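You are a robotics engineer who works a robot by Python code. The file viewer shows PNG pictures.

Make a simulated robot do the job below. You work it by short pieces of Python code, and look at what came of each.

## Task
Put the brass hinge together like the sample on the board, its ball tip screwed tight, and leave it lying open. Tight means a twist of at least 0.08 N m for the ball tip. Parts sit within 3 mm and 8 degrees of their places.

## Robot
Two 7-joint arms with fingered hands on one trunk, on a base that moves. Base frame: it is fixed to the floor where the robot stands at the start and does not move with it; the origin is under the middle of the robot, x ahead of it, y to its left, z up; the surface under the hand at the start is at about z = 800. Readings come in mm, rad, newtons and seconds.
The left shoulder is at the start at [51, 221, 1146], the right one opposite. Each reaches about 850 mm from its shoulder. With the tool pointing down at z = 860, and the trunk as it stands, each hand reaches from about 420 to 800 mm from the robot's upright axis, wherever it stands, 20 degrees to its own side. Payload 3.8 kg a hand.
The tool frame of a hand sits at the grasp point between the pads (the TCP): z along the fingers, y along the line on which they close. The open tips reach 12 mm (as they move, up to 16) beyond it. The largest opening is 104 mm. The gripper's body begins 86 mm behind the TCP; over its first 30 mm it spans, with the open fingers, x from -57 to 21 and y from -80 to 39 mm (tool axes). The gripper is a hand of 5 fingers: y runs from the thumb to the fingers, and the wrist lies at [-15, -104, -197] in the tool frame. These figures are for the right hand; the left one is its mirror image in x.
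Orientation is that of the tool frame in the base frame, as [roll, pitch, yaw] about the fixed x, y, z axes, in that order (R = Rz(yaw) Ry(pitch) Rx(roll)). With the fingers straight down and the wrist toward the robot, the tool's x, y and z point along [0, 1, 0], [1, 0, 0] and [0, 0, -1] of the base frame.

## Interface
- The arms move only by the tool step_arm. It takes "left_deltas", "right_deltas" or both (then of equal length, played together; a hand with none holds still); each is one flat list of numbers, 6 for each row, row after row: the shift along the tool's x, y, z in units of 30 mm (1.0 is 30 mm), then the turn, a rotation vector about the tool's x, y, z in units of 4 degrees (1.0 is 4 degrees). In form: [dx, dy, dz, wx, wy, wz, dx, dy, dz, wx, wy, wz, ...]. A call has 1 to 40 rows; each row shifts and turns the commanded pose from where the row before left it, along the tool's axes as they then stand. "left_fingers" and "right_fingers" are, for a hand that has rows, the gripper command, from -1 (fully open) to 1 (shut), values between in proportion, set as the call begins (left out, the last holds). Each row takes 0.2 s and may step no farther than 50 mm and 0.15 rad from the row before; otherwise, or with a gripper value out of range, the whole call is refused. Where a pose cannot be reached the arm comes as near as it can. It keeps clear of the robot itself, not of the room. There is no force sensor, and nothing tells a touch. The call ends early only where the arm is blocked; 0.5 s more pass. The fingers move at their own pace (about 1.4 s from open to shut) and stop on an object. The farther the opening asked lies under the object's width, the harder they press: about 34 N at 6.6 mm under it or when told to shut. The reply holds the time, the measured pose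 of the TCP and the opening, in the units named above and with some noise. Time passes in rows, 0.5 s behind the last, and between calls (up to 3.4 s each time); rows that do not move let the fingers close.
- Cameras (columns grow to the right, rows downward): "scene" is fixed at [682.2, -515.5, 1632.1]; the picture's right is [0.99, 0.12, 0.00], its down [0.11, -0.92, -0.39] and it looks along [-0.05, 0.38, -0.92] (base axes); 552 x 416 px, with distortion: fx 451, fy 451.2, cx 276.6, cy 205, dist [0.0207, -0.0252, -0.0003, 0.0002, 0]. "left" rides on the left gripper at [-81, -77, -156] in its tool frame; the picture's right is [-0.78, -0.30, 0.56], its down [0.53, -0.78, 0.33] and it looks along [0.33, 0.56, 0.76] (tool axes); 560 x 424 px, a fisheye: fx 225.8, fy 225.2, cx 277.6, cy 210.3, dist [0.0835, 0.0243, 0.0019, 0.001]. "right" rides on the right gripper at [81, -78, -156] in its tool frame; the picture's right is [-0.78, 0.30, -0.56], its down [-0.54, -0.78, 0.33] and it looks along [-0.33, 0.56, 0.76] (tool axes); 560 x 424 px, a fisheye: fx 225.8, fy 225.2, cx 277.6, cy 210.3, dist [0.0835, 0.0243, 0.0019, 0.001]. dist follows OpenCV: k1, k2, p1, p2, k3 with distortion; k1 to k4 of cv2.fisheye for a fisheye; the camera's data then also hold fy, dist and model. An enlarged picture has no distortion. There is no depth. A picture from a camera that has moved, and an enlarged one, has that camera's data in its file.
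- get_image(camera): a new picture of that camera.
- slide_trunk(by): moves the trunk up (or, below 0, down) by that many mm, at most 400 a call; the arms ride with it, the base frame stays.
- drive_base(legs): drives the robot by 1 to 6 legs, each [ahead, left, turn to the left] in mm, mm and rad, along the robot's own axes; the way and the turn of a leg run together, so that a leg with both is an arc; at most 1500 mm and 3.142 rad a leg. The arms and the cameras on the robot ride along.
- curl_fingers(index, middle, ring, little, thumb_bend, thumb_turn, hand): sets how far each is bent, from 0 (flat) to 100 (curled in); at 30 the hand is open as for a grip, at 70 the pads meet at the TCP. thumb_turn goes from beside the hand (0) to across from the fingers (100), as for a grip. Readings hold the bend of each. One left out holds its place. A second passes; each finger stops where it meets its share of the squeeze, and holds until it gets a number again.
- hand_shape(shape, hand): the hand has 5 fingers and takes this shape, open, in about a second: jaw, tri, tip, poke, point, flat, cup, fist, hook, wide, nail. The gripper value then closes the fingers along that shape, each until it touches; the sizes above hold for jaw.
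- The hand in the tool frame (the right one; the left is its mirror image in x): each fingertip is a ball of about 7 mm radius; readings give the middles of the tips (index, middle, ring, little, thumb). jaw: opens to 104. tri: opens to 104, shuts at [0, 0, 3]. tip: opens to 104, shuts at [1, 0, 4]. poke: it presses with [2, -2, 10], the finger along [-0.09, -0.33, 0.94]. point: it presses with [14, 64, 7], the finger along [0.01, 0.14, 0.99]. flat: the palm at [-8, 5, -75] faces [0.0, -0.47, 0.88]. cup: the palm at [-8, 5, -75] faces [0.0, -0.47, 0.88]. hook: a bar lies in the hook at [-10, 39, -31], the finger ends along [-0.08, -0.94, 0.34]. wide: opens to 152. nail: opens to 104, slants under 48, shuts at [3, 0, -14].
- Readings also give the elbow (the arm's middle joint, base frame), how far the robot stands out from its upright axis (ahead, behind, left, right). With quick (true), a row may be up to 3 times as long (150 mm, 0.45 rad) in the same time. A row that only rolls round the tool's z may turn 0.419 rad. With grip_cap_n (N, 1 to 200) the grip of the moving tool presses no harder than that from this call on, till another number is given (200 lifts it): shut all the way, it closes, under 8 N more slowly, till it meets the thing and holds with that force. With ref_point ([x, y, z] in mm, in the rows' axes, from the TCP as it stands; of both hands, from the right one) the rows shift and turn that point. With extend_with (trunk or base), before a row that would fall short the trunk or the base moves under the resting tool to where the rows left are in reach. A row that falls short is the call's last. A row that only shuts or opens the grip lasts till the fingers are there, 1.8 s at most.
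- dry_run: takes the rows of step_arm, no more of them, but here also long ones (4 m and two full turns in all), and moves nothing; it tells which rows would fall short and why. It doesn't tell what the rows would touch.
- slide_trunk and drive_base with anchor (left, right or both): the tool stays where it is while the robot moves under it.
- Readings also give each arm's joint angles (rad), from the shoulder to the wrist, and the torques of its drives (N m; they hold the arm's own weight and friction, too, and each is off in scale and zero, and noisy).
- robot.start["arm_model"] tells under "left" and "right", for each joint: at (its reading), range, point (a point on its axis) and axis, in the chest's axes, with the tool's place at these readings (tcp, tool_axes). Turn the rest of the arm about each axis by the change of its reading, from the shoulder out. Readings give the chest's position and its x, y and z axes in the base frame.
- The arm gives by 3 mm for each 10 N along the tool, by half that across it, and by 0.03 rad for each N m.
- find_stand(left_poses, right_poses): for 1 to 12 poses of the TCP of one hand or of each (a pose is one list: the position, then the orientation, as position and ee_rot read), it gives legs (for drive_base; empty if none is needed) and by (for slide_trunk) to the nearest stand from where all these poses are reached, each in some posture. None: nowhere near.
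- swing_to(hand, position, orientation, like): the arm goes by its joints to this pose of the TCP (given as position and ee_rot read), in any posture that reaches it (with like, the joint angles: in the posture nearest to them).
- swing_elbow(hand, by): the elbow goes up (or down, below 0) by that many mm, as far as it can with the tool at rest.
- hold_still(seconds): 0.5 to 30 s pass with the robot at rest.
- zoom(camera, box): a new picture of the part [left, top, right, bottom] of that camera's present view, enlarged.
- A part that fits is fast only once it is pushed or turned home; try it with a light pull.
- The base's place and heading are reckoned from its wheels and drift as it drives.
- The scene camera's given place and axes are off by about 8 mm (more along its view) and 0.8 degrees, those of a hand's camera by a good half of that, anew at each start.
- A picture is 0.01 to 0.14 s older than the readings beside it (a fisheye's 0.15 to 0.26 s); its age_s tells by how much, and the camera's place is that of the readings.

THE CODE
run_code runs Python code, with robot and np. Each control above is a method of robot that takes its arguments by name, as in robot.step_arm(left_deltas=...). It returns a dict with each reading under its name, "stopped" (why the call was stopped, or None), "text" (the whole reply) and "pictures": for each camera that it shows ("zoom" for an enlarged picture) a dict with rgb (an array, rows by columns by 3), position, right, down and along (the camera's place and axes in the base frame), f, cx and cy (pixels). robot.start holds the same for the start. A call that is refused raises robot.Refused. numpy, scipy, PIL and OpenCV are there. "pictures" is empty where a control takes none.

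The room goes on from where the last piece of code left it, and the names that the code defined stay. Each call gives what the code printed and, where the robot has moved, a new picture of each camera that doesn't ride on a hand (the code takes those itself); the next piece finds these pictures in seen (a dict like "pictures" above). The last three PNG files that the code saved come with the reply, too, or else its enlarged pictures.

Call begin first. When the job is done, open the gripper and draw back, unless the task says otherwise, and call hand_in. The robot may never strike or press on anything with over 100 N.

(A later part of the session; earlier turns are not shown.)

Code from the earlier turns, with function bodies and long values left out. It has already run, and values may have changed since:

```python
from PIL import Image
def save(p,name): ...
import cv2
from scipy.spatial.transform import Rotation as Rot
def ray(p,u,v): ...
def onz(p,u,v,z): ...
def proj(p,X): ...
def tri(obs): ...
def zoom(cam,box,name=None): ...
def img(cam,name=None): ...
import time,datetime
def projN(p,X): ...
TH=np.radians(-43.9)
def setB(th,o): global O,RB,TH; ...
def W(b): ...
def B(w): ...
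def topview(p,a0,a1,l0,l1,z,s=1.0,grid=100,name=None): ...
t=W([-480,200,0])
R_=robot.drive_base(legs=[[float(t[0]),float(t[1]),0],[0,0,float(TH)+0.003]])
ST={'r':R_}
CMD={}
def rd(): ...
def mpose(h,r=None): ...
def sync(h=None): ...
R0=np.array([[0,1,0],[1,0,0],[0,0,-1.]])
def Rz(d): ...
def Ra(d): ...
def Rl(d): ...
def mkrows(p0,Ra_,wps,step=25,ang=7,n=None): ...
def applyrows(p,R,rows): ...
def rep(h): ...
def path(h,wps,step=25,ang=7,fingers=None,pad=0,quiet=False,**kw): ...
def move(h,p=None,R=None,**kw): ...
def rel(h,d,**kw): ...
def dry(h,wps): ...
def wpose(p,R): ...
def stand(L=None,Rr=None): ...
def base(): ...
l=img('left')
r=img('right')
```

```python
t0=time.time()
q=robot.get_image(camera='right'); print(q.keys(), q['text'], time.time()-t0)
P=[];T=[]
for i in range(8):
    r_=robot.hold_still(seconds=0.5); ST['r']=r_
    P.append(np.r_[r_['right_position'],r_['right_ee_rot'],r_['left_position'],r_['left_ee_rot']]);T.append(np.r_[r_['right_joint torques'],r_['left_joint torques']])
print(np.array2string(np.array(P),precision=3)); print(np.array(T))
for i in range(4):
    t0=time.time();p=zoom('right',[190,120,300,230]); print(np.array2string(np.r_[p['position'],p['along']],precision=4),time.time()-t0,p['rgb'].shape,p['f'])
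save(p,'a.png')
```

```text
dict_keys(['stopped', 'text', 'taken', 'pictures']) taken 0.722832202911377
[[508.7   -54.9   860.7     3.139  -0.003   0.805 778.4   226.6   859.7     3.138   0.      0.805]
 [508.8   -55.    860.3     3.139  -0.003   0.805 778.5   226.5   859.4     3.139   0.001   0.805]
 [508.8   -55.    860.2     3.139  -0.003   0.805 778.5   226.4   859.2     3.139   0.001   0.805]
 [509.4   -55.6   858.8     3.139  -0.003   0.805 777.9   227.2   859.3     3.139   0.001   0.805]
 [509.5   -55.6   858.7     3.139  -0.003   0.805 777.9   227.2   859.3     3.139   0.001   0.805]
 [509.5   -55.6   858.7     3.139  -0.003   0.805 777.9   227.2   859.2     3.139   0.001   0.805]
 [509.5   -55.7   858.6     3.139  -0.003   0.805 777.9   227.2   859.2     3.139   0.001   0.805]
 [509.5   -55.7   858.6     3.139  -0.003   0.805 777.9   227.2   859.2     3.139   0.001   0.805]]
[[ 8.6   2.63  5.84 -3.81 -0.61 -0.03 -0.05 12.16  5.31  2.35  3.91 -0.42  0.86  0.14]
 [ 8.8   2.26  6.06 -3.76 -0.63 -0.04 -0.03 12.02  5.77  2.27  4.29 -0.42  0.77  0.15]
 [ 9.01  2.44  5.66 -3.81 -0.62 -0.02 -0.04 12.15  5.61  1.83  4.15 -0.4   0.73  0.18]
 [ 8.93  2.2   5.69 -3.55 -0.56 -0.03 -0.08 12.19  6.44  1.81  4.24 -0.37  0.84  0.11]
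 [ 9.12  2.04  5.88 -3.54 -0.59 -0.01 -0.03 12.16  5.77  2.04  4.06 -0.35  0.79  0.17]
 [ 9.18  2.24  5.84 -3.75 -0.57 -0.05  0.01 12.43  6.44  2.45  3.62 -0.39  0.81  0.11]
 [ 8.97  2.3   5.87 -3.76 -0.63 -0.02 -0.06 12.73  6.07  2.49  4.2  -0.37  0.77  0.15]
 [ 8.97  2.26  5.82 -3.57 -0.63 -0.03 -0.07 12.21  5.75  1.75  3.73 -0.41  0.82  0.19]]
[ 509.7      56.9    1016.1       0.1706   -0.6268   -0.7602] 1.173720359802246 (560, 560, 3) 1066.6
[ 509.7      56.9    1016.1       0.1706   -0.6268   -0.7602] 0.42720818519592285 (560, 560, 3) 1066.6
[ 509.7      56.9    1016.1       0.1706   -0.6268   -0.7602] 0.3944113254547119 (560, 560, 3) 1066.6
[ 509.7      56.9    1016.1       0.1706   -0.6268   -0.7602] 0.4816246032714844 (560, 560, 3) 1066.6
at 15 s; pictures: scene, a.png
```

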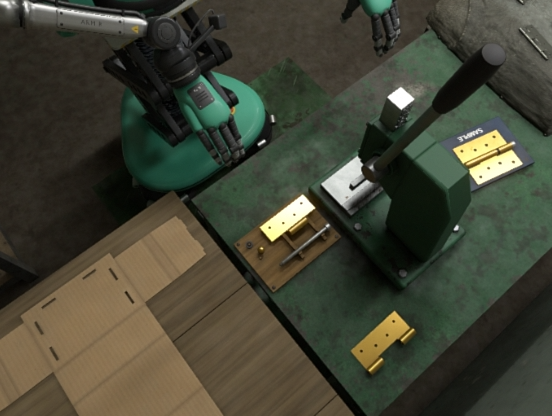

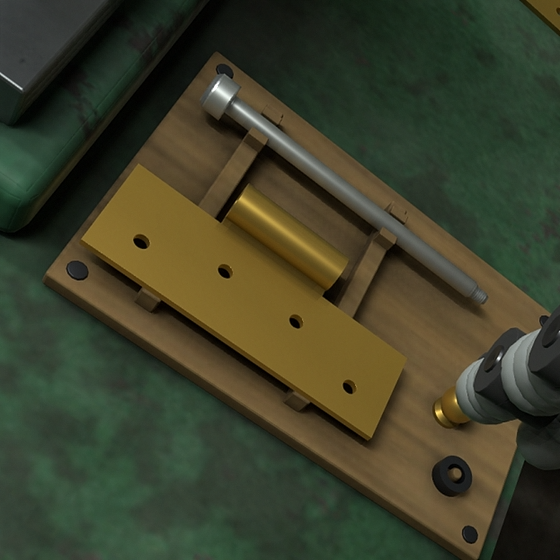

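```python
CAL={'left':(np.zeros(3),np.eye(3)),'right':(np.zeros(3),np.eye(3))}
def camT(p):
    Rm=np.stack([p['right'],p['down'],p['along']],1); u,s,vt=np.linalg.svd(Rm); return np.array(p['position'],float),u@vt
def fix(p):
    # corrected copy, in the bench frame
    q=dict(p); o,Rm=camT(p['raw']) if 'raw' in p else camT(p)
    h=p['cam']
    if h in CAL:
        t,dR=CAL[h]; o=o+Rm@t; Rm=Rm@dR
    Rm=RB.T@Rm
    q.update(position=B(o),right=Rm[:,0],down=Rm[:,1],along=Rm[:,2],raw=p.get('raw',{k:p[k] for k in('position','right','down','along')}))
    return q
def Img(cam,name=None):
    p=img(cam,name); p['cam']=cam; return fix(p)
def Zm(cam,box,name=None):
    p=zoom(cam,box,name); p['cam']=cam; return fix(p)
LAST={}
def look(cam,X,half=40,name=None,full=None):
    # zoom on bench point X with half-width in mm
    f=full or Img(cam)
    uv=proj(f,X); d=np.linalg.norm(np.array(X)-f['position'])
    hp=max(8,half/d*f['f']*1.05); Wd,Ht=f['rgb'].shape[1],f['rgb'].shape[0]
    x0=np.clip(uv[0]-hp,0,Wd-2*hp); y0=np.clip(uv[1]-hp,0,Ht-2*hp)
    return Zm(cam,[x0,y0,x0+2*hp,y0+2*hp],name)
def rect(p,c,e1,e2,h1,h2,s):
    # plane patch: columns along e1, rows along e2
    u=np.arange(-h1*s,h1*s+1)/s; v=np.arange(-h2*s,h2*s+1)/s
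    X=np.array(c,float)+u[None,:,None]*np.array(e1,float)+v[:,None,None]*np.array(e2,float)
    uv=projN(p,X).astype(np.float32)
    return cv2.remap(p['rgb'],uv[...,0],uv[...,1],cv2.INTER_CUBIC),X
def top(p,c,hl,ha,s,grid=10,name=None):
    im,X=rect(p,c,[0,-1,0],[-1,0,0],hl,ha,s); im=np.ascontiguousarray(im)
    if grid:
        ov=im.copy()
        for a in np.arange(np.ceil((c[0]-ha)/grid)*grid,c[0]+ha,grid):
            y=int(round((c[0]+ha-a)*s)); cv2.line(ov,(0,y),(im.shape[1],y),(255,255,255),1)
        for l_ in np.arange(np.ceil((c[1]-hl)/grid)*grid,c[1]+hl,grid):
            x=int(round((c[1]+hl-l_)*s)); cv2.line(ov,(x,0),(x,im.shape[0]),(255,255,255),1)
        im=cv2.addWeighted(im,0.8,ov,0.2,0)
        for a in np.arange(np.ceil((c[0]-ha)/grid)*grid,c[0]+ha,grid):
            y=int(round((c[0]+ha-a)*s)); cv2.putText(im,str(int(a)),(2,y-2),0,0.38,(0,255,255),1)
        for l_ in np.arange(np.ceil((c[1]-hl)/grid)*grid,c[1]+hl,grid):
            x=int(round((c[1]+hl-l_)*s)); cv2.putText(im,str(int(l_)),(x+2,12),0,0.38,(0,255,255),1)
    if name: Image.fromarray(im).save(name)
    return im
def blob(p,X,rad,search=8,s=8,ret=False):
    im,XX=rect(p,X,[0,-1,0],[-1,0,0],search+rad+2,search+rad+2,s)
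    g=cv2.GaussianBlur(im[...,0].astype(np.float32),(0,0),1.0)
    k=int(rad*s*1.7); yy,xx=np.mgrid[-k:k+1,-k:k+1]; rr=np.hypot(xx,yy)/s
    tp=np.where(rr<rad,0.,1.).astype(np.float32)
    m=cv2.matchTemplate(g,tp,cv2.TM_CCOEFF_NORMED); _,sc,_,loc=cv2.minMaxLoc(m)
    cx,cy=loc[0]+k,loc[1]+k
    sub=g[cy-k:cy+k+1,cx-k:cx+k+1]
    out=np.median(sub[(rr>rad*1.25)&(rr<rad*1.7)]); ins=np.median(sub[rr<rad*0.8])
    mask=((sub<out-0.35*(out-ins))&(rr<rad*1.45)).astype(np.uint8)
    cs,_=cv2.findContours(mask,cv2.RETR_EXTERNAL,cv2.CHAIN_APPROX_NONE)
    if not cs: return None
    c=cv2.convexHull(max(cs,key=cv2.contourArea)); M=cv2.moments(c)
    if M['m00']<5: return None
    x=M['m10']/M['m00']-k+cx; y=M['m01']/M['m00']-k+cy
    P=XX[0,0]+np.array([-y/s,-x/s,0])
    return P,sc,np.sqrt(M['m00']/np.pi)/s
ENV={'bench':([0,-22,400],[605,800,660]),'tray':([148,-10,660],[295,193,672]),'pbase':([152,203,660],[465,420,702]),'phead':([210,262,700],[455,348,1030]),
'hub':([248,222,875],[305,270,940]),'lever':([255,222,900],[375,262,1290]),'wood':([0,-1200,760],[700,-42,803]),'bag':([-30,765,600],[450,1100,740]),'rail':([-48,0,490],[0,800,530])}
def handpts(h,shape='open'):
    P=[(81,-78,-156,30,'cam'),(-15,-104,-197,48,'wrist'),(-15,-75,-150,42,'palm0'),(-2,-50,-105,30,'palm1'),(-32,-40,-100,28,'palm2'),(2,15,-80,22,'kn1'),(-38,12,-85,22,'kn2'),(6,45,-45,13,'f1'),(-45,42,-55,13,'f2'),(0,-55,-45,16,'th')]
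    P+=[(6,59,3,8,'i'),(-28,60,0,8,'r'),(-43,57,-19,8,'l'),(0,-60,2,8,'t')] if shape=='open' else [(6,15,3,7,'i'),(0,-15,3,7,'t')]
    sx=1 if h=='right' else -1
    return [(np.array([x*sx,y,z],float),r,n) for x,y,z,r,n in P]
def clear(h,p,R,shape='open',skip=(),n=3):
    out=[]
    for q,r,nm in handpts(h,shape):
        X=np.array(p)+R@q
        for k,(lo,hi) in ENV.items():
            if k in skip: continue
            d=np.linalg.norm(np.maximum(np.maximum(np.array(lo)-X,X-np.array(hi)),0))-r
            out.append((round(float(d)),nm,k))
    return sorted(out)[:n]
p['cam']='right'; p=fix(p)
F={'sA':(77,270,668),'sC':(470,535,668),'h1':(141,241,681),'h2':(225,271,681),'h3':(295,321,681),'h4':(349,387,681)}
for k,(u,v,z) in F.items():
    X=onz(p,u,v,z); print(k,X,blob(p,X,3.3 if k[0]=='s' else 2.4))
top(p,[220,90,668],120,90,4,20,'a.png')
f=Img('left'); p2=look('left',[220,90,668],120,'b.png',f); top(p2,[220,90,668],120,90,4,20,'c.png');
```

```text
sA [164.93 176.1  668.  ] (array([164.98, 176.06, 668.  ]), 0.7182440161705017, np.float64(4.081854125876229))
sC [163.41 -10.81 668.  ] (array([163.63, -10.43, 668.  ]), 0.7618435621261597, np.float64(4.136622194298696))
h1 [182.68 163.59 681.  ] (array([182.52, 163.55, 681.  ]), 0.8383883237838745, np.float64(2.916306271891407))
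h2 [193.74 132.34 681.  ] (array([193.65, 132.49, 681.  ]), 0.8545993566513062, np.float64(2.862515113190985))
h3 [193.36  99.53 681.  ] (array([193.43,  99.38, 681.  ]), 0.8551692366600037, np.float64(2.8301890167083883))
h4 [181.73  68.16 681.  ] (array([181.85,  68.41, 681.  ]), 0.8511990308761597, np.float64(2.8332626849971874))
at 15 s; pictures: a.png, b.png, c.png
```

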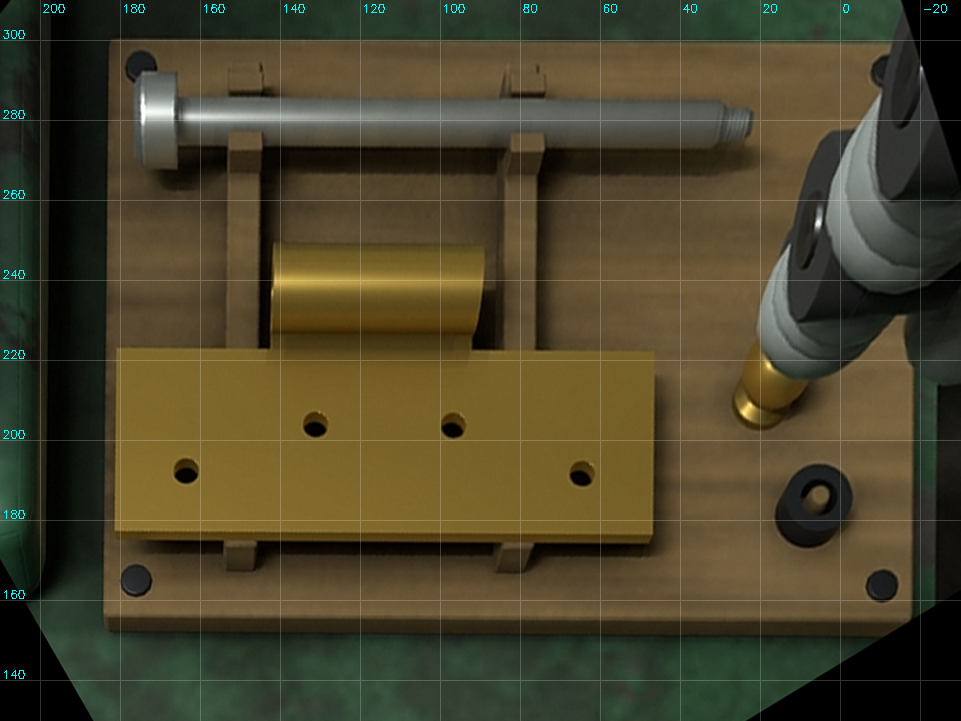

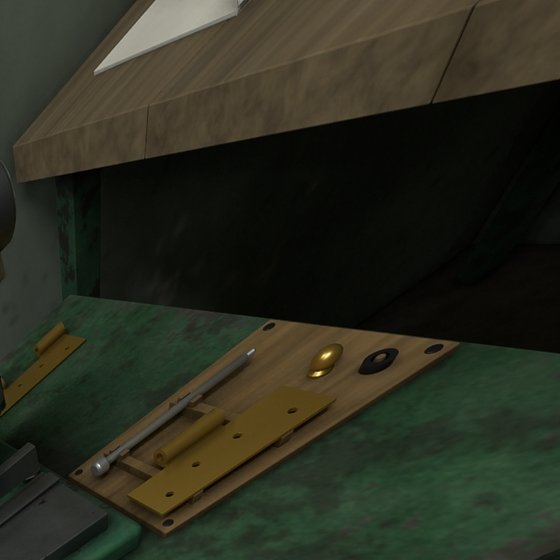

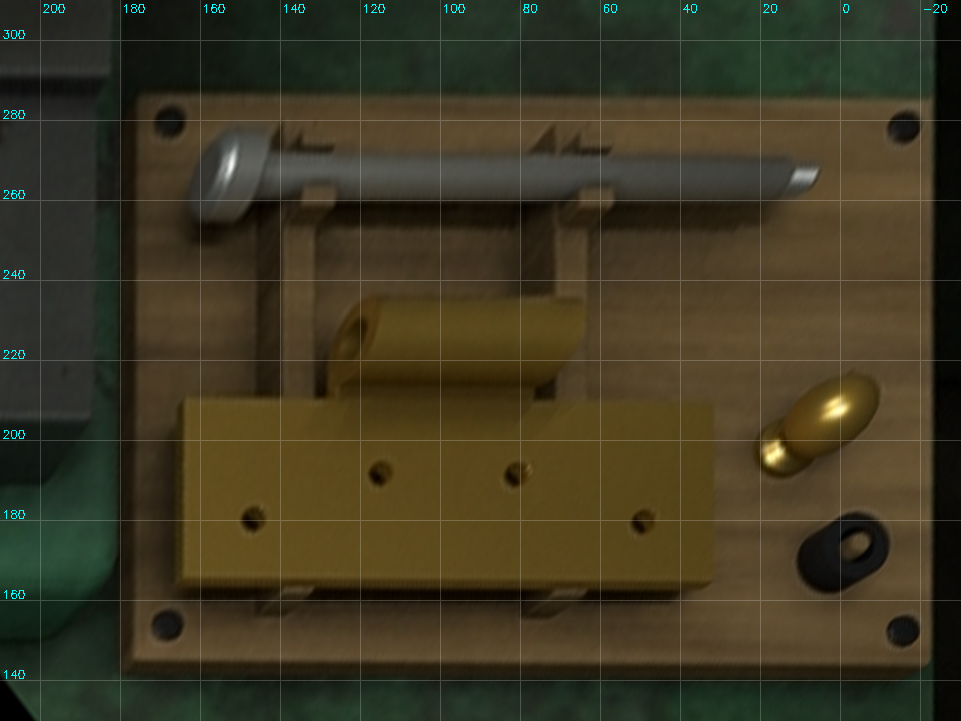

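```python
FE={'sA':[165,176,668],'sB':[292,175,668],'sC':[163.5,-10.5,668],'sD':[291,-11,668],'h1':[182.5,163.5,681],'h2':[193.6,132.5,681],'h3':[193.4,99.4,681],'h4':[181.8,68.4,681]}
RAD={k:(4.0 if k[0]=='s' else 2.8) for k in FE}
OBS=[]
def settle(t=1.0):
    ST['r']=robot.hold_still(seconds=t)
def observe(h,keys=None,search=9,minsc=0.6,FEs=None,verbose=True):
    FEs=FEs or FE
    f=Img(h); got=[]
    for k in (keys or FEs):
        X=np.array(FEs[k],float); uv=proj(f,X)
        if not(25<uv[0]<535 and 20<uv[1]<404): continue
        d=X-f['position']
        if d@f['along']/np.linalg.norm(d)<0.5: continue
        p=look(h,X,22,None,f); b=blob(p,X,RAD[k],search)
        if b is None or b[1]<minsc or abs(b[2]/RAD[k]-1)>0.22: continue
        o,Rm=camT(p['raw']); dd=b[0]-p['position']; dc=np.array([dd@p['right'],dd@p['down'],dd@p['along']]); dc/=np.linalg.norm(dc)
        OBS.append(dict(h=h,k=k,o=B(o),R=RB.T@Rm,d=dc,view=len(VIEWS),sc=b[1])); got.append((k,(b[0]-X)[:2].round(1).tolist(),round(b[1],2)))
    VIEWS.append(f)
    if verbose: print(got)
VIEWS=[]
poses=[([10,80,860],R0),([70,60,790],R0),([80,80,770],Rz(-25)@R0),([70,60,780],Rz(30)@R0),([110,80,780],Rz(60)@R0),([110,70,790],Rl(-22)@R0),([100,60,770],Ra(-20)@Rz(15)@R0),([90,60,780],Ra(18)@R0)]
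for p_,Rm in poses: print(clear('right',p_,Rm))
dry('right',poses)
```

```text
[(102, 'l', 'wood'), (102, 'r', 'wood'), (123, 'f2', 'wood')]
[(51, 'l', 'wood'), (58, 'f2', 'wood'), (66, 'r', 'wood')]
[(51, 'l', 'wood'), (54, 'f2', 'wood'), (63, 'r', 'wood')]
[(62, 'th', 'wood'), (64, 't', 'wood'), (66, 'palm2', 'wood')]
[(62, 't', 'wood'), (62, 'th', 'wood'), (77, 'palm2', 'wood')]
[(66, 'l', 'wood'), (73, 'f2', 'wood'), (75, 'palm2', 'wood')]
[(75, 'l', 'wood'), (79, 't', 'wood'), (80, 'i', 'tray')]
[(32, 'f2', 'wood'), (39, 'kn2', 'wood'), (46, 'palm2', 'wood')]
35 rows: every row is in reach
right fingertips at the last pose, as now bent (base frame): [[598.0, -163.0, 776.0], [588.0, -175.0, 770.0], [576.0, -188.0, 768.0], [561.0, -201.0, 782.0], [510.0, -86.0, 776.0]]
at 15 s; pictures: scene
```

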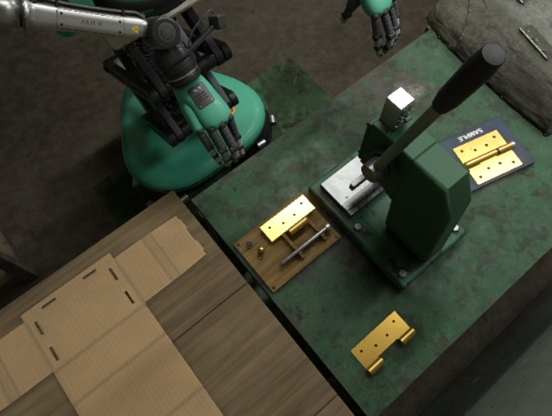

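```python
sync()
ims=[]
for p_,Rm in poses:
    if not move('right',p_,Rm): break
    settle(1.5); rep('right'); observe('right'); ims.append(VIEWS[-1]['rgb'])
while len(ims)<9: ims.append(ims[0]*0)
Image.fromarray(np.vstack([np.hstack(ims[i:i+3]) for i in (0,3,6)])).save('a.png')
```

```text
right pos [  9.55  81.08 860.3 ] err [-0.45  1.08  0.3 ] rot err deg [-0.29  0.26  0.08] w 103.5 elbow [-231. -207. 1190.] q [-0.26  2.42  0.76  2.33  1.37 -0.98  1.56]
right pos [  9.83  80.93 860.8 ] err [-0.17  0.93  0.8 ] rot err deg [-0.29  0.26  0.08] w 103.5 elbow [-231. -207. 1190.] q [-0.26  2.42  0.76  2.32  1.37 -0.98  1.55]
[('sA', [-1.2, 1.0], 0.89), ('sB', [-0.3, 0.9], 0.75), ('sC', [-1.3, 2.0], 0.97), ('sD', [-1.3, 0.3], 0.72), ('h1', [-2.2, 1.0], 0.86), ('h2', [-2.4, 1.2], 0.8), ('h3', [-2.4, 1.4], 0.8), ('h4', [-2.3, 1.7], 0.81)]
right pos [ 68.37  57.74 790.4 ] err [-1.63 -2.26  0.4 ] rot err deg [-0.29  0.26  0.08] w 103.5 elbow [-190. -217. 1125.] q [-0.62  2.37  0.83  2.14  1.1  -0.97  1.51]
right pos [ 68.36  57.6  790.5 ] err [-1.64 -2.4   0.5 ] rot err deg [-0.29  0.26  0.08] w 103.5 elbow [-190. -217. 1125.] q [-0.62  2.37  0.83  2.14  1.1  -0.97  1.51]
[('sA', [-3.9, 2.8], 0.89), ('sC', [-3.5, 2.2], 0.93), ('h1', [-4.7, 2.7], 0.86), ('h2', [-4.7, 2.7], 0.8), ('h3', [-4.7, 2.7], 0.78), ('h4', [-4.6, 2.7], 0.79)]
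right pos [ 78.63  80.25 770.8 ] err [-1.37  0.25  0.8 ] rot err deg [-0.19 -0.01  0.1 ] w 103.5 elbow [-138. -167. 1097.] q [-0.81  2.55  1.    2.01  1.11 -1.31  1.94]
right pos [ 78.98  80.31 770.4 ] err [-1.02  0.31  0.4 ] rot err deg [-0.25  0.01  0.1 ] w 103.5 elbow [-137. -169. 1097.] q [-0.81  2.55  1.    2.01  1.11 -1.31  1.94]
[('sA', [-2.4, 0.6], 0.89), ('sB', [-0.4, 0.5], 0.91), ('sC', [-2.3, -0.8], 0.91), ('sD', [-0.7, -1.2], 0.94), ('h1', [-2.8, 0.6], 0.89), ('h2', [-2.8, 0.4], 0.82), ('h3', [-2.9, 0.3], 0.78), ('h4', [-2.9, 0.3], 0.76)]
right pos [ 69.67  59.41 780.7 ] err [-0.33 -0.59  0.7 ] rot err deg [-0.27  0.01 -0.13] w 103.5 elbow [-203. -249. 1088.] q [-0.72  2.2   0.89  2.08  1.27 -0.69  0.76]
right pos [ 69.53  59.42 780.7 ] err [-0.47 -0.58  0.7 ] rot err deg [-0.31  0.19 -0.3 ] w 103.5 elbow [-203. -249. 1088.] q [-0.72  2.2   0.89  2.08  1.27 -0.69  0.76]
[('sA', [-2.9, 4.2], 0.88), ('h1', [-3.6, 3.8], 0.83), ('h4', [-3.7, 3.8], 0.81)]
right pos [109.49  77.6  779.8 ] err [-0.51 -2.4  -0.2 ] rot err deg [-0.4   0.3   0.13] w 103.5 elbow [-169. -225. 1061.] q [-0.93  2.3   1.08  1.72  1.98 -0.69 -0.38]
right pos [109.77  77.88 779.7 ] err [-0.23 -2.12 -0.3 ] rot err deg [-0.4   0.3   0.01] w 103.5 elbow [-169. -225. 1061.] q [-0.93  2.3   1.08  1.72  1.98 -0.69 -0.37]
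[('sA', [-5.6, 3.4], 0.84), ('sC', [-5.6, 1.9], 0.91), ('sD', [-2.8, 1.1], 0.94), ('h1', [-6.2, 2.9], 0.83), ('h2', [-6.1, 2.7], 0.81), ('h3', [-6.2, 2.4], 0.82), ('h4', [-6.3, 2.3], 0.82)]
right pos [108.83  69.34 791.  ] err [-1.17 -0.66  1.  ] rot err deg [-0.06 -0.04  0.08] w 103.5 elbow [-171. -228. 1063.] q [-0.88  2.3   0.96  2.21  0.43 -1.13  1.8 ]
right pos [110.22  68.18 789.4 ] err [ 0.22 -1.82 -0.6 ] rot err deg [-0.06  0.19  0.25] w 103.5 elbow [-171. -228. 1063.] q [-0.88  2.3   0.96  2.21  0.44 -1.13  1.8 ]
[('sA', [-0.6, 2.4], 0.89), ('sD', [1.4, -0.4], 0.93), ('h1', [-0.6, 2.2], 0.83)]
right pos [ 99.02  59.2  771.1 ] err [-0.98 -0.8   1.1 ] rot err deg [-0.09  0.24 -0.11] w 103.5 elbow [-144. -179. 1095.] q [-0.81  2.5   0.99  1.95  1.1  -1.14  1.08]
right pos [ 99.02  59.2  771.1 ] err [-0.98 -0.8   1.1 ] rot err deg [ 0.07  0.11 -0.17] w 103.5 elbow [-143. -180. 1093.] q [-0.81  2.5   0.99  1.95  1.1  -1.14  1.09]
[('sA', [-2.9, 1.9], 0.89), ('sC', [-2.4, -0.2], 0.93), ('h1', [-3.6, 1.8], 0.84)]
right pos [ 88.1   57.57 778.3 ] err [-1.9  -2.43 -1.7 ] rot err deg [-0.12  0.09 -0.06] w 103.5 elbow [-214. -264. 1058.] q [-0.89  2.12  1.02  2.08  1.05 -0.75  1.42]
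right pos [ 88.03  57.79 778.5 ] err [-1.97 -2.21 -1.5 ] rot err deg [-0.24  0.09 -0.06] w 103.5 elbow [-207. -262. 1056.] q [-0.89  2.12  1.02  2.08  1.05 -0.75  1.41]
[('sA', [-3.2, 3.3], 0.86), ('sB', [-1.0, 3.2], 0.81), ('h1', [-3.8, 3.0], 0.86), ('h2', [-3.7, 2.8], 0.84), ('h3', [-3.7, 2.8], 0.84), ('h4', [-3.7, 2.8], 0.85)]
at 40 s; pictures: scene, a.png
```

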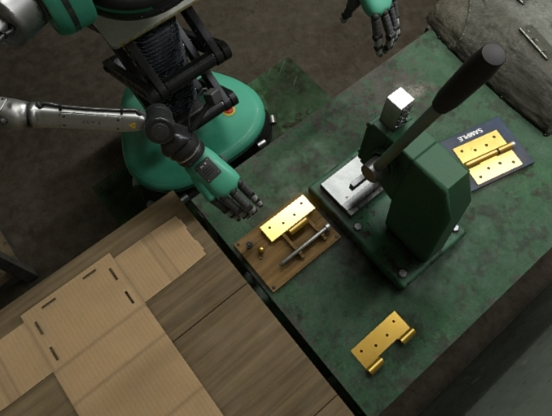

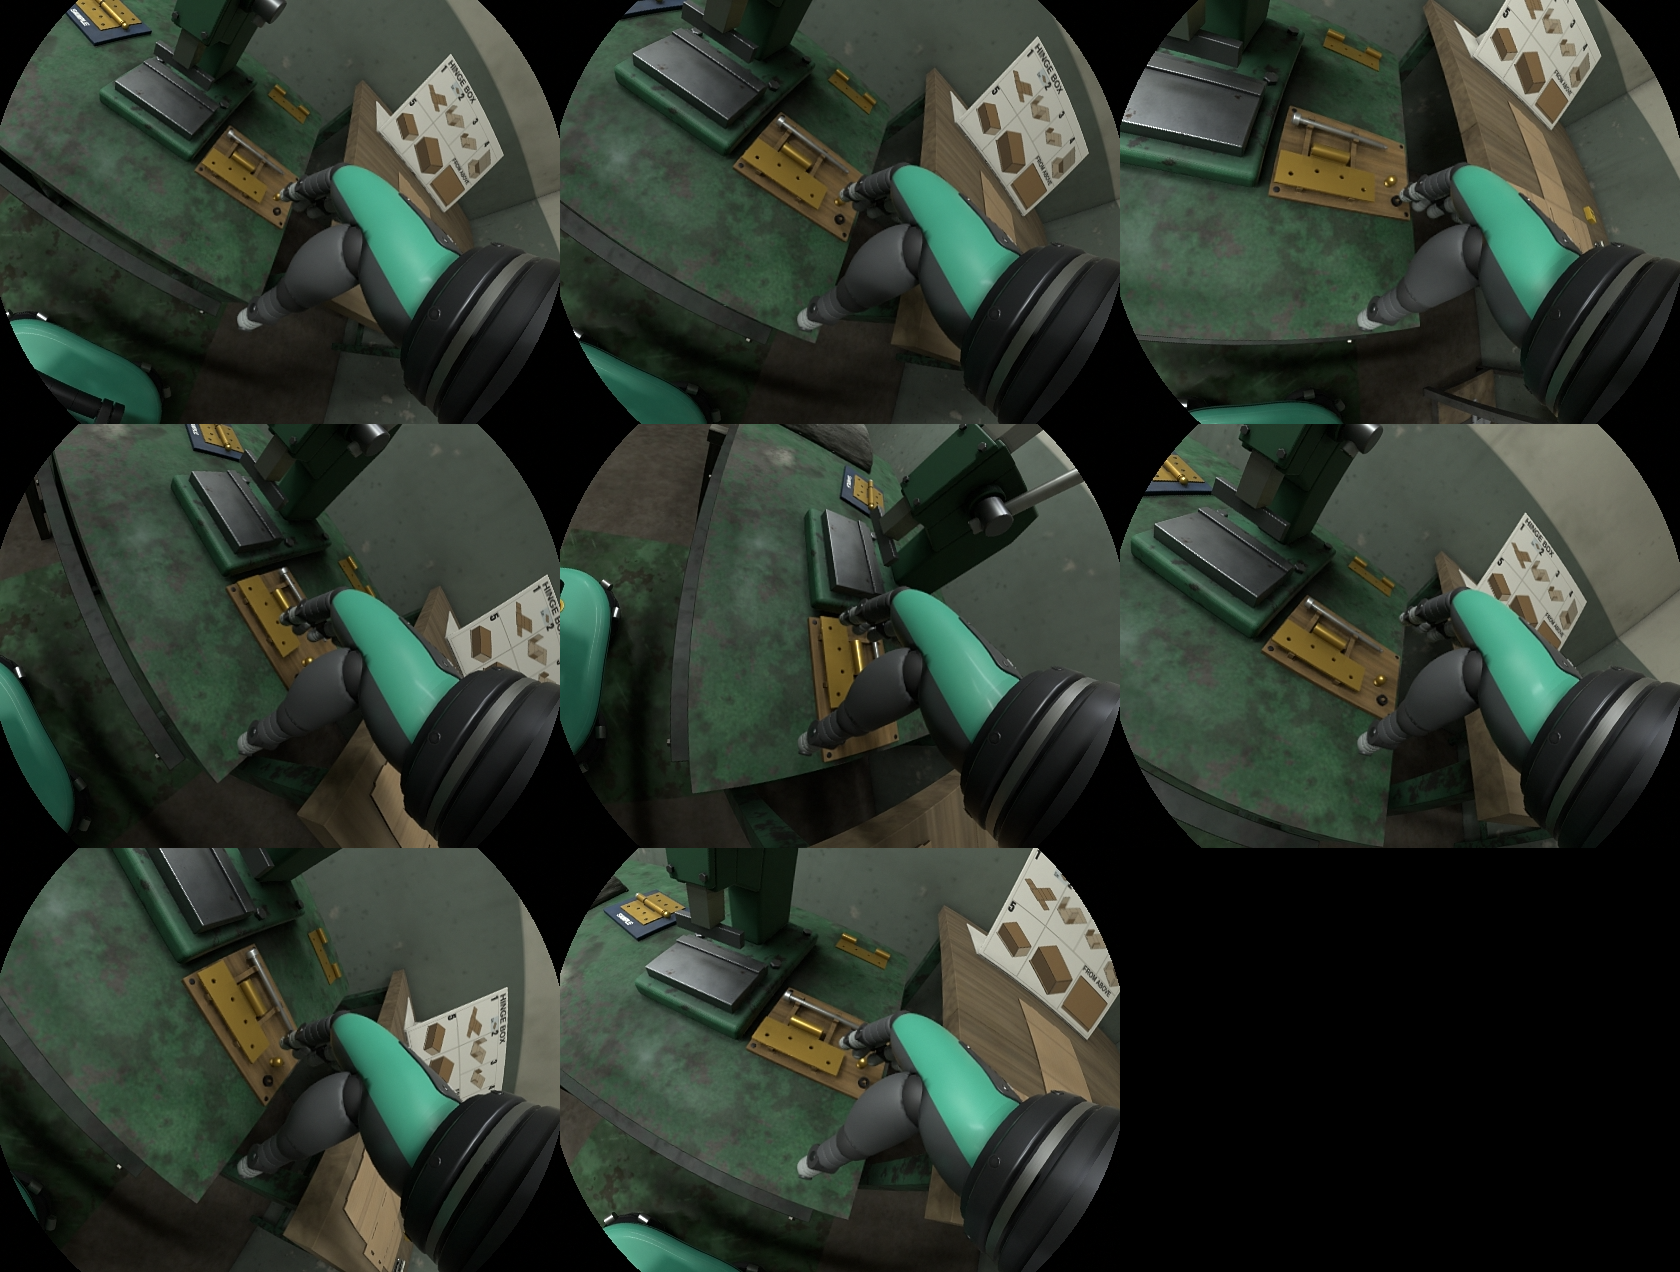

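```python
from scipy.optimize import least_squares
def bundle(OBS,FE,hands=('right',),verbose=True,prior=True):
    keys=sorted({o['k'] for o in OBS})
    x0=np.r_[np.zeros(6*len(hands)),np.concatenate([FE[k] for k in keys])].astype(float)
    def res(x,pr=True):
        out=[]
        for o in OBS:
            i=hands.index(o['h'])*6; t=x[i:i+3]; dR=Rot.from_rotvec(x[i+3:i+6]/1000).as_matrix()
            j=6*len(hands)+3*keys.index(o['k']); X=x[j:j+3]
            oo=o['o']+o['R']@t; d=o['R']@dR@o['d']; v=X-oo
            out.append(v-(v@d)*d)
        out=np.concatenate(out)
        if pr: out=np.r_[out,x[:6*len(hands)]*np.tile([.03,.03,.03,.02,.02,.02],len(hands)),(x-x0)[6*len(hands):]*0.002]
        return out
    s=least_squares(res,x0,loss='soft_l1',f_scale=0.5); x=s.x
    e=res(x,False).reshape(-1,3)
    cov=np.linalg.inv(s.jac.T@s.jac)*(e**2).sum()/(2*len(e)-len(x))
    if verbose:
        print('rms',np.sqrt((e**2).sum(1).mean()))
        for i,h in enumerate(hands): print(h,x[6*i:6*i+6],'sd',np.sqrt(np.diag(cov))[6*i:6*i+6])
        for v in sorted({o['view'] for o in OBS}):
            m=[i for i,o in enumerate(OBS) if o['view']==v]; print(v,OBS[m[0]]['h'],len(m),'mean',e[m].mean(0),'sd',e[m].std(0))
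    pts={k:x[6*len(hands)+3*i:6*len(hands)+3*i+3] for i,k in enumerate(keys)}
    cal={h:(x[6*i:6*i+3],Rot.from_rotvec(x[6*i+3:6*i+6]/1000).as_matrix()) for i,h in enumerate(hands)}
    return cal,pts
cal,pts=bundle(OBS,FE)
for k,v in pts.items(): print(k,v)
```

```text
rms 0.6372001387394735
right [ 3.11  2.21  3.37  0.93 -4.35 -1.17] sd [0.94 0.8  1.54 2.09 2.25 3.16]
0 right 8 mean [-0.22  0.01 -0.15] sd [0.26 0.19 0.19]
1 right 6 mean [ 0.88 -0.41  0.63] sd [0.15 0.09 0.04]
2 right 8 mean [-0.03  0.06 -0.02] sd [0.11 0.13 0.15]
3 right 3 mean [ 0.13 -0.57  0.03] sd [0.17 0.19 0.04]
4 right 7 mean [ 0.   0.2 -0. ] sd [0.14 0.19 0.17]
5 right 3 mean [-0.68 -0.05 -0.58] sd [0.23 0.14 0.21]
6 right 3 mean [-0.43 -0.05 -0.37] sd [0.06 0.19 0.1 ]
7 right 6 mean [0.15 0.36 0.18] sd [0.05 0.22 0.11]
h1 [173.21 161.5  688.62]
h2 [184.64 131.42 687.19]
h3 [184.65  99.32 686.93]
h4 [173.26  69.46 687.28]
sA [156.45 173.57 676.93]
sB [281.83 172.77 675.26]
sC [155.83  -6.79 676.06]
sD [280.38  -7.96 675.87]
at 40 s; pictures: none, as the robot has not moved
```

```python
CAL.update(cal); FE.update({k:list(v) for k,v in pts.items()})
ENV['bench']=([0,-22,400],[605,800,669]); ENV['tray']=([148,-15,660],[292,183,700]); ENV['pbase']=([152,195,660],[465,420,712])
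path('right',[([20,60,870],R0),([-60,-130,920],R0)])
posesL=[([20,330,850],Rz(-20)@R0),([50,220,800],Rz(-30)@R0),([70,150,780],R0),([90,110,780],Rz(20)@R0),([90,150,790],Rz(-55)@R0),([100,160,790],Rl(-22)@Rz(-15)@R0),([80,130,770],Ra(18)@Rz(-20)@R0),([60,170,790],Ra(-15)@R0)]
for p_,Rm in posesL: print(clear('left',p_,Rm))
dry('left',posesL)
```

```text
right pos [ -61.25 -129.31  921.4 ] err [-1.25  0.69  1.4 ] rot err deg [-0.29  0.15  0.08] w 103.5 elbow [-397. -317.  962.] q [-0.3   1.31  1.14  2.45  1.42 -1.55  0.64]
[(114, 'l', 'phead'), (116, 'r', 'phead'), (123, 'f2', 'phead')]
[(87, 'l', 'phead'), (87, 'r', 'pbase'), (91, 'f2', 'phead')]
[(65, 'r', 'pbase'), (71, 'i', 'tray'), (74, 'r', 'tray')]
[(69, 'i', 'tray'), (71, 'r', 'pbase'), (73, 'r', 'tray')]
[(82, 'r', 'tray'), (84, 'i', 'tray'), (101, 'l', 'tray')]
[(86, 'l', 'phead'), (89, 't', 'bench'), (95, 'f2', 'phead')]
[(53, 'i', 'tray'), (64, 'r', 'tray'), (77, 'r', 'pbase')]
[(70, 'r', 'pbase'), (80, 'r', 'tray'), (81, 'i', 'pbase')]
37 rows: every row is in reach
left fingertips at the last pose, as now bent (base frame): [[643.0, -71.0, 789.0], [655.0, -60.0, 784.0], [668.0, -49.0, 783.0], [679.0, -33.0, 798.0], [563.0, 14.0, 789.0]]
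at 43 s; pictures: scene
```

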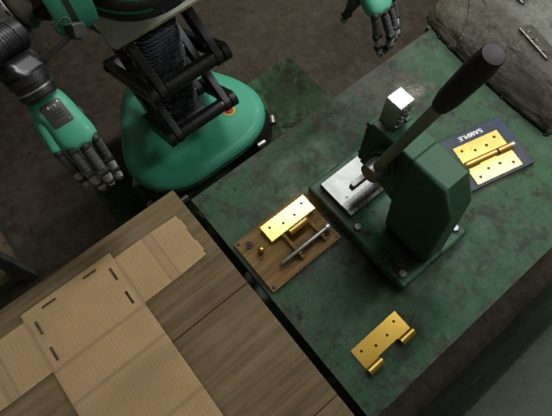

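```python
ST['r']=robot.swing_elbow(hand='left',by=200); rep('left')
ims=[]
for p_,Rm in posesL:
    if not move('left',p_,Rm,quiet=True): break
    settle(2); rep('left'); observe('left',search=11); ims.append(VIEWS[-1]['rgb'])
while len(ims)<9: ims.append(ims[0]*0)
Image.fromarray(np.vstack([np.hstack(ims[i:i+3]) for i in (0,3,6)])).save('a.png')
cal,pts=bundle(OBS,FE,('right','left'))
for k,v in pts.items(): print(k,v)
```

```text
left pos [  8.28 471.64 859.  ] err [ 0.14 -0.   -0.2 ] rot err deg [0. 0. 0.] w 104.0 elbow [-332.  706.  989.] q [ 0.99  1.49 -0.45  2.36  1.2  -1.33  0.85]
left pos [ 20.2  330.32 850.  ] err [ 0.2   0.32 -0.  ] rot err deg [0.18 0.15 0.2 ] w 104.0 elbow [-214.  634.  900.] q [ 1.2   0.92 -0.69  2.29  0.98 -1.57  0.7 ]
[('sA', [-6.5, 1.9], 0.88), ('sB', [-7.4, 1.5], 0.92), ('sC', [-6.7, 2.6], 0.97), ('sD', [-8.0, 3.1], 0.95), ('h1', [-6.6, 2.1], 0.83)]
left pos [ 50.45 218.7  798.8 ] err [ 0.45 -1.3  -1.2 ] rot err deg [-0.05  0.14  0.17] w 104.0 elbow [-162.  559.  869.] q [ 1.26  0.6  -0.94  2.07  0.8  -1.49  0.63]
[('sA', [-7.8, 3.2], 0.85), ('sC', [-8.1, 5.4], 0.96), ('sD', [-10.3, 5.8], 0.95)]
left pos [ 70.63 149.71 781.2 ] err [ 0.63 -0.29  1.2 ] rot err deg [ 0.34  0.2  -0.38] w 104.0 elbow [-125.  459.  860.] q [ 1.32  0.23 -1.09  1.82  0.43 -1.77  1.14]
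[('sA', [-8.0, -2.3], 0.84), ('sC', [-8.1, -0.7], 0.97), ('sD', [-9.3, -0.4], 0.96), ('h1', [-8.2, -2.3], 0.82), ('h4', [-8.0, -1.3], 0.78)]
left pos [ 89.95 110.16 779.2 ] err [-0.05  0.16 -0.8 ] rot err deg [-0.07  0.19 -0.04] w 104.0 elbow [-103.  399.  906.] q [ 1.5   0.03 -1.25  1.52  0.48 -1.87  1.53]
[('sA', [-5.3, -6.0], 0.72), ('sB', [-7.8, -4.8], 0.87), ('sC', [-6.4, -3.2], 0.96), ('sD', [-8.0, -3.0], 0.97), ('h1', [-5.7, -4.9], 0.83), ('h2', [-6.4, -4.6], 0.75), ('h3', [-6.5, -4.1], 0.81), ('h4', [-6.4, -4.1], 0.84)]
left pos [ 89.74 150.62 789.6 ] err [-0.26  0.62 -0.4 ] rot err deg [-0.24  0.18  0.13] w 104.0 elbow [-120.  520.  913.] q [ 1.48  0.45 -1.14  1.7   1.13 -1.2   0.17]
[('sA', [-5.0, 4.8], 0.87), ('sC', [-5.4, 6.8], 0.96), ('sD', [-7.2, 7.2], 0.95), ('h1', [-5.3, 4.9], 0.84)]
left pos [100.88 159.81 789.9 ] err [ 0.88 -0.19 -0.1 ] rot err deg [-0.32  0.17 -0.05] w 104.0 elbow [-137.  517.  874.] q [ 1.35  0.45 -1.27  2.    0.19 -1.42  1.09]
[('sA', [-8.1, 0.2], 0.85), ('sC', [-8.4, 4.1], 0.96), ('h1', [-7.8, 0.6], 0.83), ('h4', [-7.5, 2.4], 0.73)]
left pos [ 79.16 130.17 771.1 ] err [-0.84  0.17  1.1 ] rot err deg [-0.01  0.23 -0.17] w 104.0 elbow [-107.  424.  901.] q [ 1.49  0.12 -1.25  1.61  0.56 -1.72  0.79]
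[('sA', [-6.5, 3.2], 0.84), ('sC', [-6.2, 4.3], 0.97), ('sD', [-7.3, 4.9], 0.96), ('h1', [-5.8, 3.6], 0.83)]
left pos [ 60.39 169.   790.7 ] err [ 0.39 -1.    0.7 ] rot err deg [-0.07  0.14 -0.07] w 104.0 elbow [-157.  518.  846.] q [ 1.21  0.43 -0.98  2.02  0.54 -1.58  1.24]
[('sA', [-6.9, -1.2], 0.85), ('sB', [-7.1, -0.9], 0.68), ('sC', [-7.0, 0.0], 0.97), ('sD', [-8.0, 0.3], 0.96), ('h1', [-7.0, -1.2], 0.87), ('h2', [-6.9, -0.9], 0.79), ('h3', [-6.9, -0.7], 0.78), ('h4', [-6.9, -0.6], 0.77)]
rms 0.7963269969958633
right [ 4.5   1.65  2.51  0.37 -6.52  0.92] sd [0.94 0.83 0.85 2.14 2.45 2.33]
left [-3.04 -6.75  0.71 -2.55 -2.98  2.27] sd [1.18 1.08 1.03 3.14 3.18 1.77]
0 right 8 mean [-0.17 -0.03 -0.12] sd [0.23 0.24 0.15]
1 right 6 mean [ 0.87 -0.37  0.6 ] sd [0.16 0.13 0.06]
2 right 8 mean [ 0.03  0.37 -0.13] sd [0.1  0.22 0.07]
3 right 3 mean [ 0.18 -0.69  0.07] sd [0.21 0.26 0.08]
4 right 7 mean [ 0.17 -0.03  0.04] sd [0.23 0.36 0.22]
5 right 3 mean [-0.48 -0.09 -0.44] sd [0.09 0.02 0.09]
6 right 3 mean [-0.5  -0.29 -0.41] sd [0.1  0.35 0.11]
7 right 6 mean [0.27 0.51 0.29] sd [0.05 0.29 0.14]
8 left 5 mean [-0.11  0.26 -0.19] sd [0.12 0.15 0.12]
9 left 3 mean [ 0.47 -0.44  0.7 ] sd [0.03 0.25 0.28]
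10 left 5 mean [0.42 0.91 0.34] sd [0.12 0.12 0.21]
11 left 8 mean [-0.27  0.73  0.18] sd [0.48 0.41 0.19]
12 left 4 mean [-0.07 -0.06  0.01] sd [0.08 0.17 0.05]
13 left 4 mean [-0.21 -0.54 -0.17] sd [0.29 0.14 0.3 ]
14 left 4 mean [-0.34 -1.31 -0.55] sd [0.24 0.31 0.27]
15 left 8 mean [-0.26 -0.37 -0.16] sd [0.08 0.23 0.14]
h1 [173.73 161.54 689.75]
h2 [186.01 131.39 686.81]
h3 [185.84  99.13 686.7 ]
h4 [174.14  69.15 687.4 ]
sA [157.18 173.75 677.43]
sB [282.61 172.56 676.13]
sC [156.3   -6.99 676.26]
sD [280.85  -8.15 675.96]
at 74 s; pictures: scene, a.png
```

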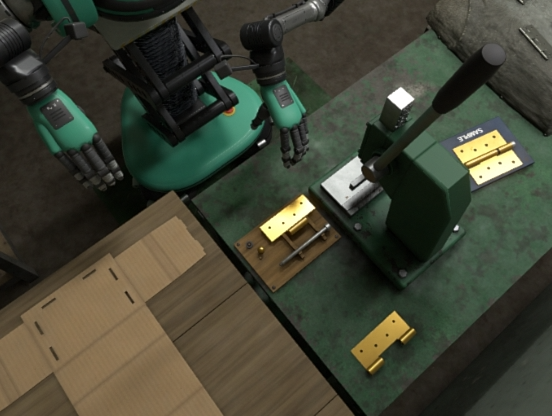

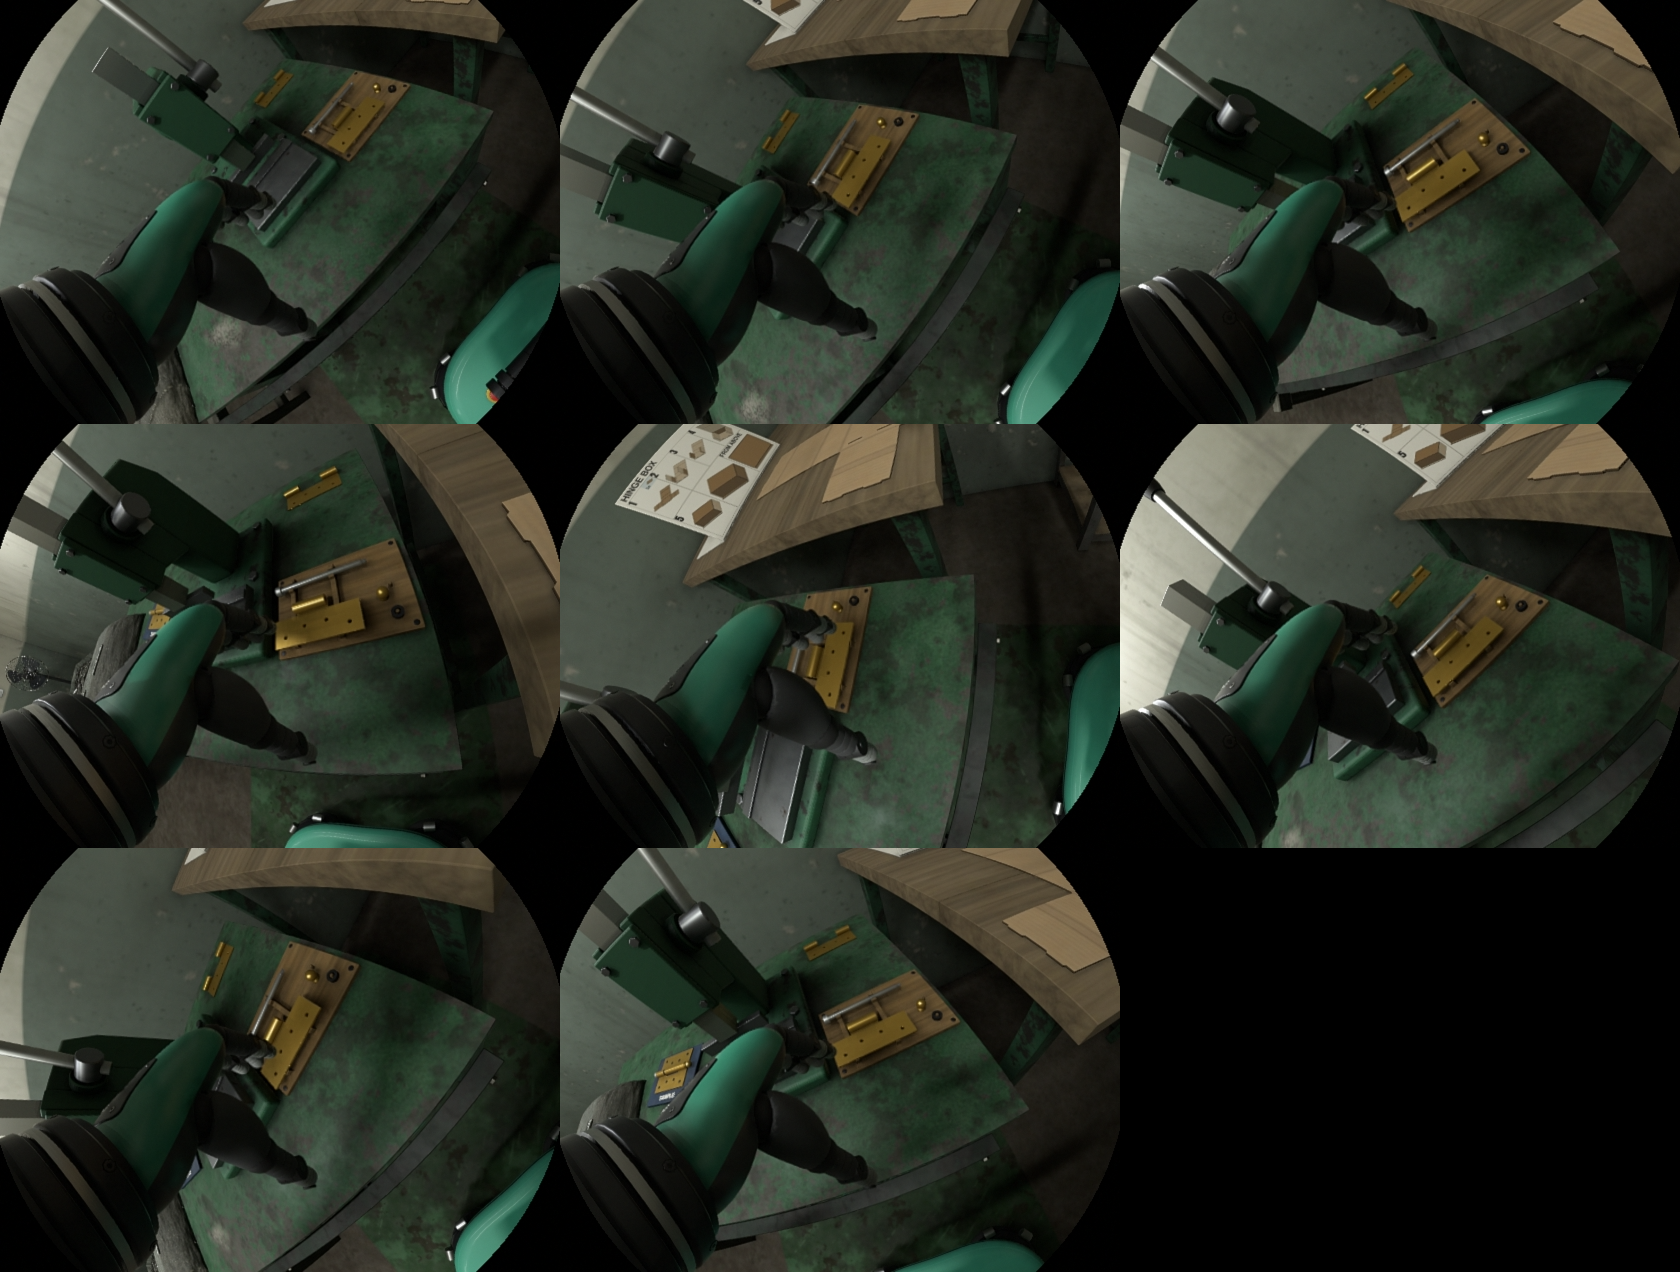

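```python
CAL.update(cal); FE.update({k:list(v) for k,v in pts.items()})
move('left',[130,110,760],Rz(20)@R0); print(clear('left',*CMD['left'])); settle(1.5)
f=Img('left')
T1=look('left',[215,110,688],80,'a.png',f)
T2=look('left',[185,15,682],28,'b.png',f)
top(T1,[215,105,688],80,60,6,10,'c.png');
```

```text
left pos [129.6  108.34 759.  ] err [-0.4  -1.66 -1.  ] rot err deg [-0.05  0.14  0.08] w 104.0 elbow [-113.  381.  892.] q [ 1.45 -0.03 -1.19  1.33  0.38 -1.76  1.42]
[(49, 'i', 'tray'), (52, 'r', 'tray'), (53, 'r', 'pbase')]
at 77 s; pictures: scene, a.png, b.png, c.png
```

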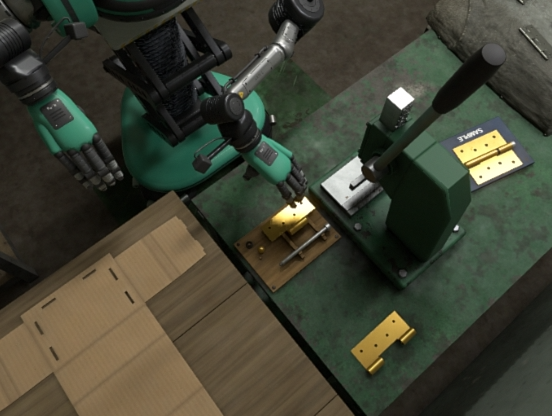

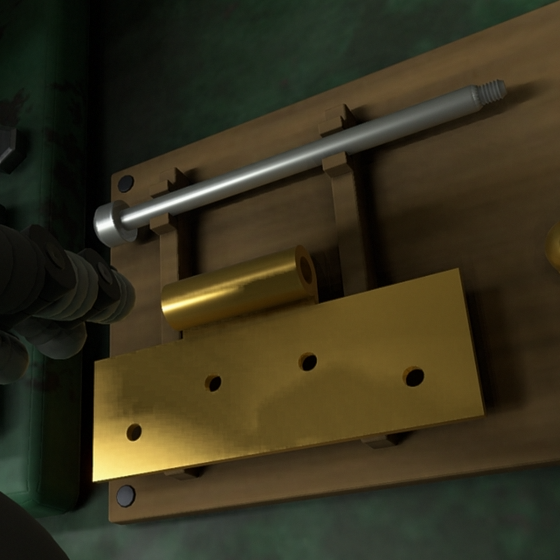

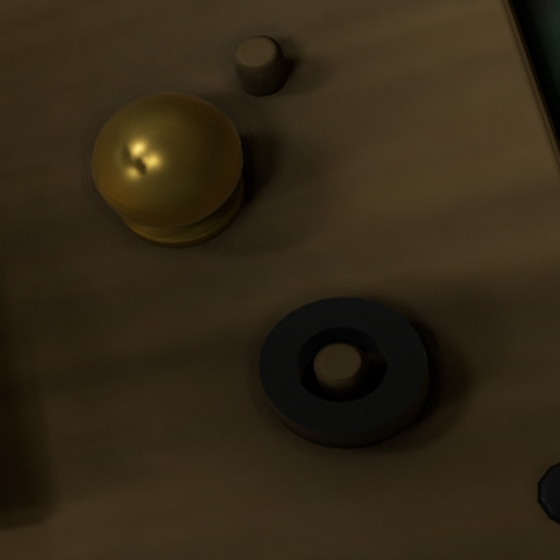

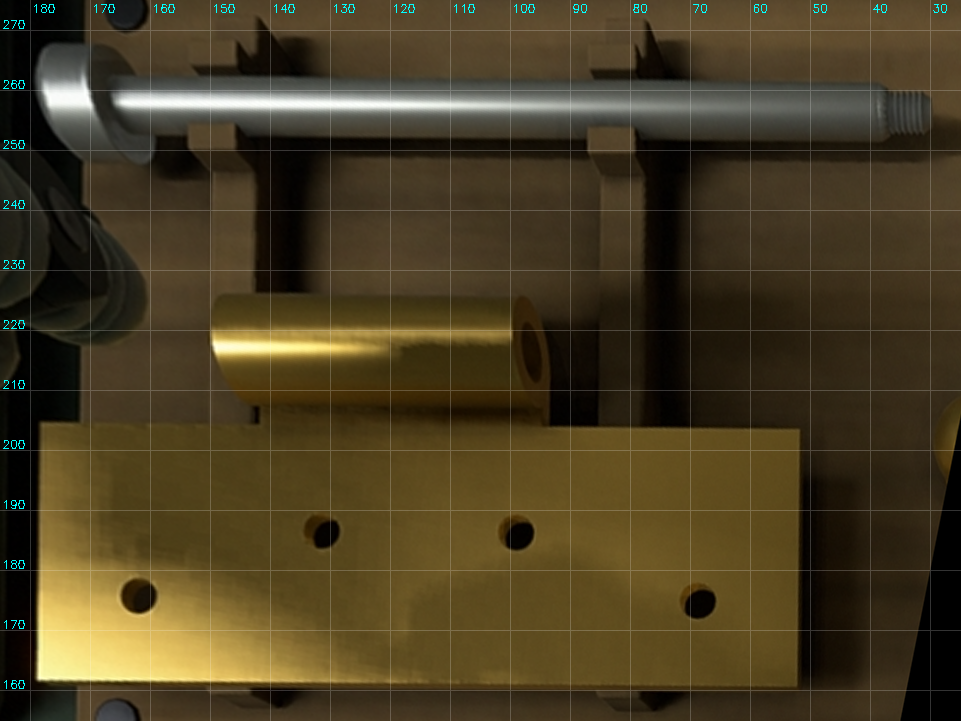

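```python
Rm=Rl(-35)@Rz(10)@R0
print(clear('left',[90,110,725],Rm))
move('left',[90,110,725],Rm); settle(1.5)
f=Img('left')
T3=look('left',[215,110,688],70,None,f)
T4=look('left',[185,15,682],28,'b.png',f)
T5=look('left',[213,95,692],22,'c.png',f)
print(f['position'])
save(T3,'a.png')
```

```text
[(12, 't', 'bench'), (46, 'th', 'bench'), (49, 'cam', 'wood')]
left pos [ 88.4  110.05 724.3 ] err [-1.6   0.05 -0.7 ] rot err deg [ 0.03  0.07 -0.24] w 104.0 elbow [-126.  434.  852.] q [ 1.34  0.17 -1.61  1.74 -0.23 -1.68  1.74]
[-47.79  17.65 823.16]
at 80 s; pictures: scene, b.png, c.png, a.png
```

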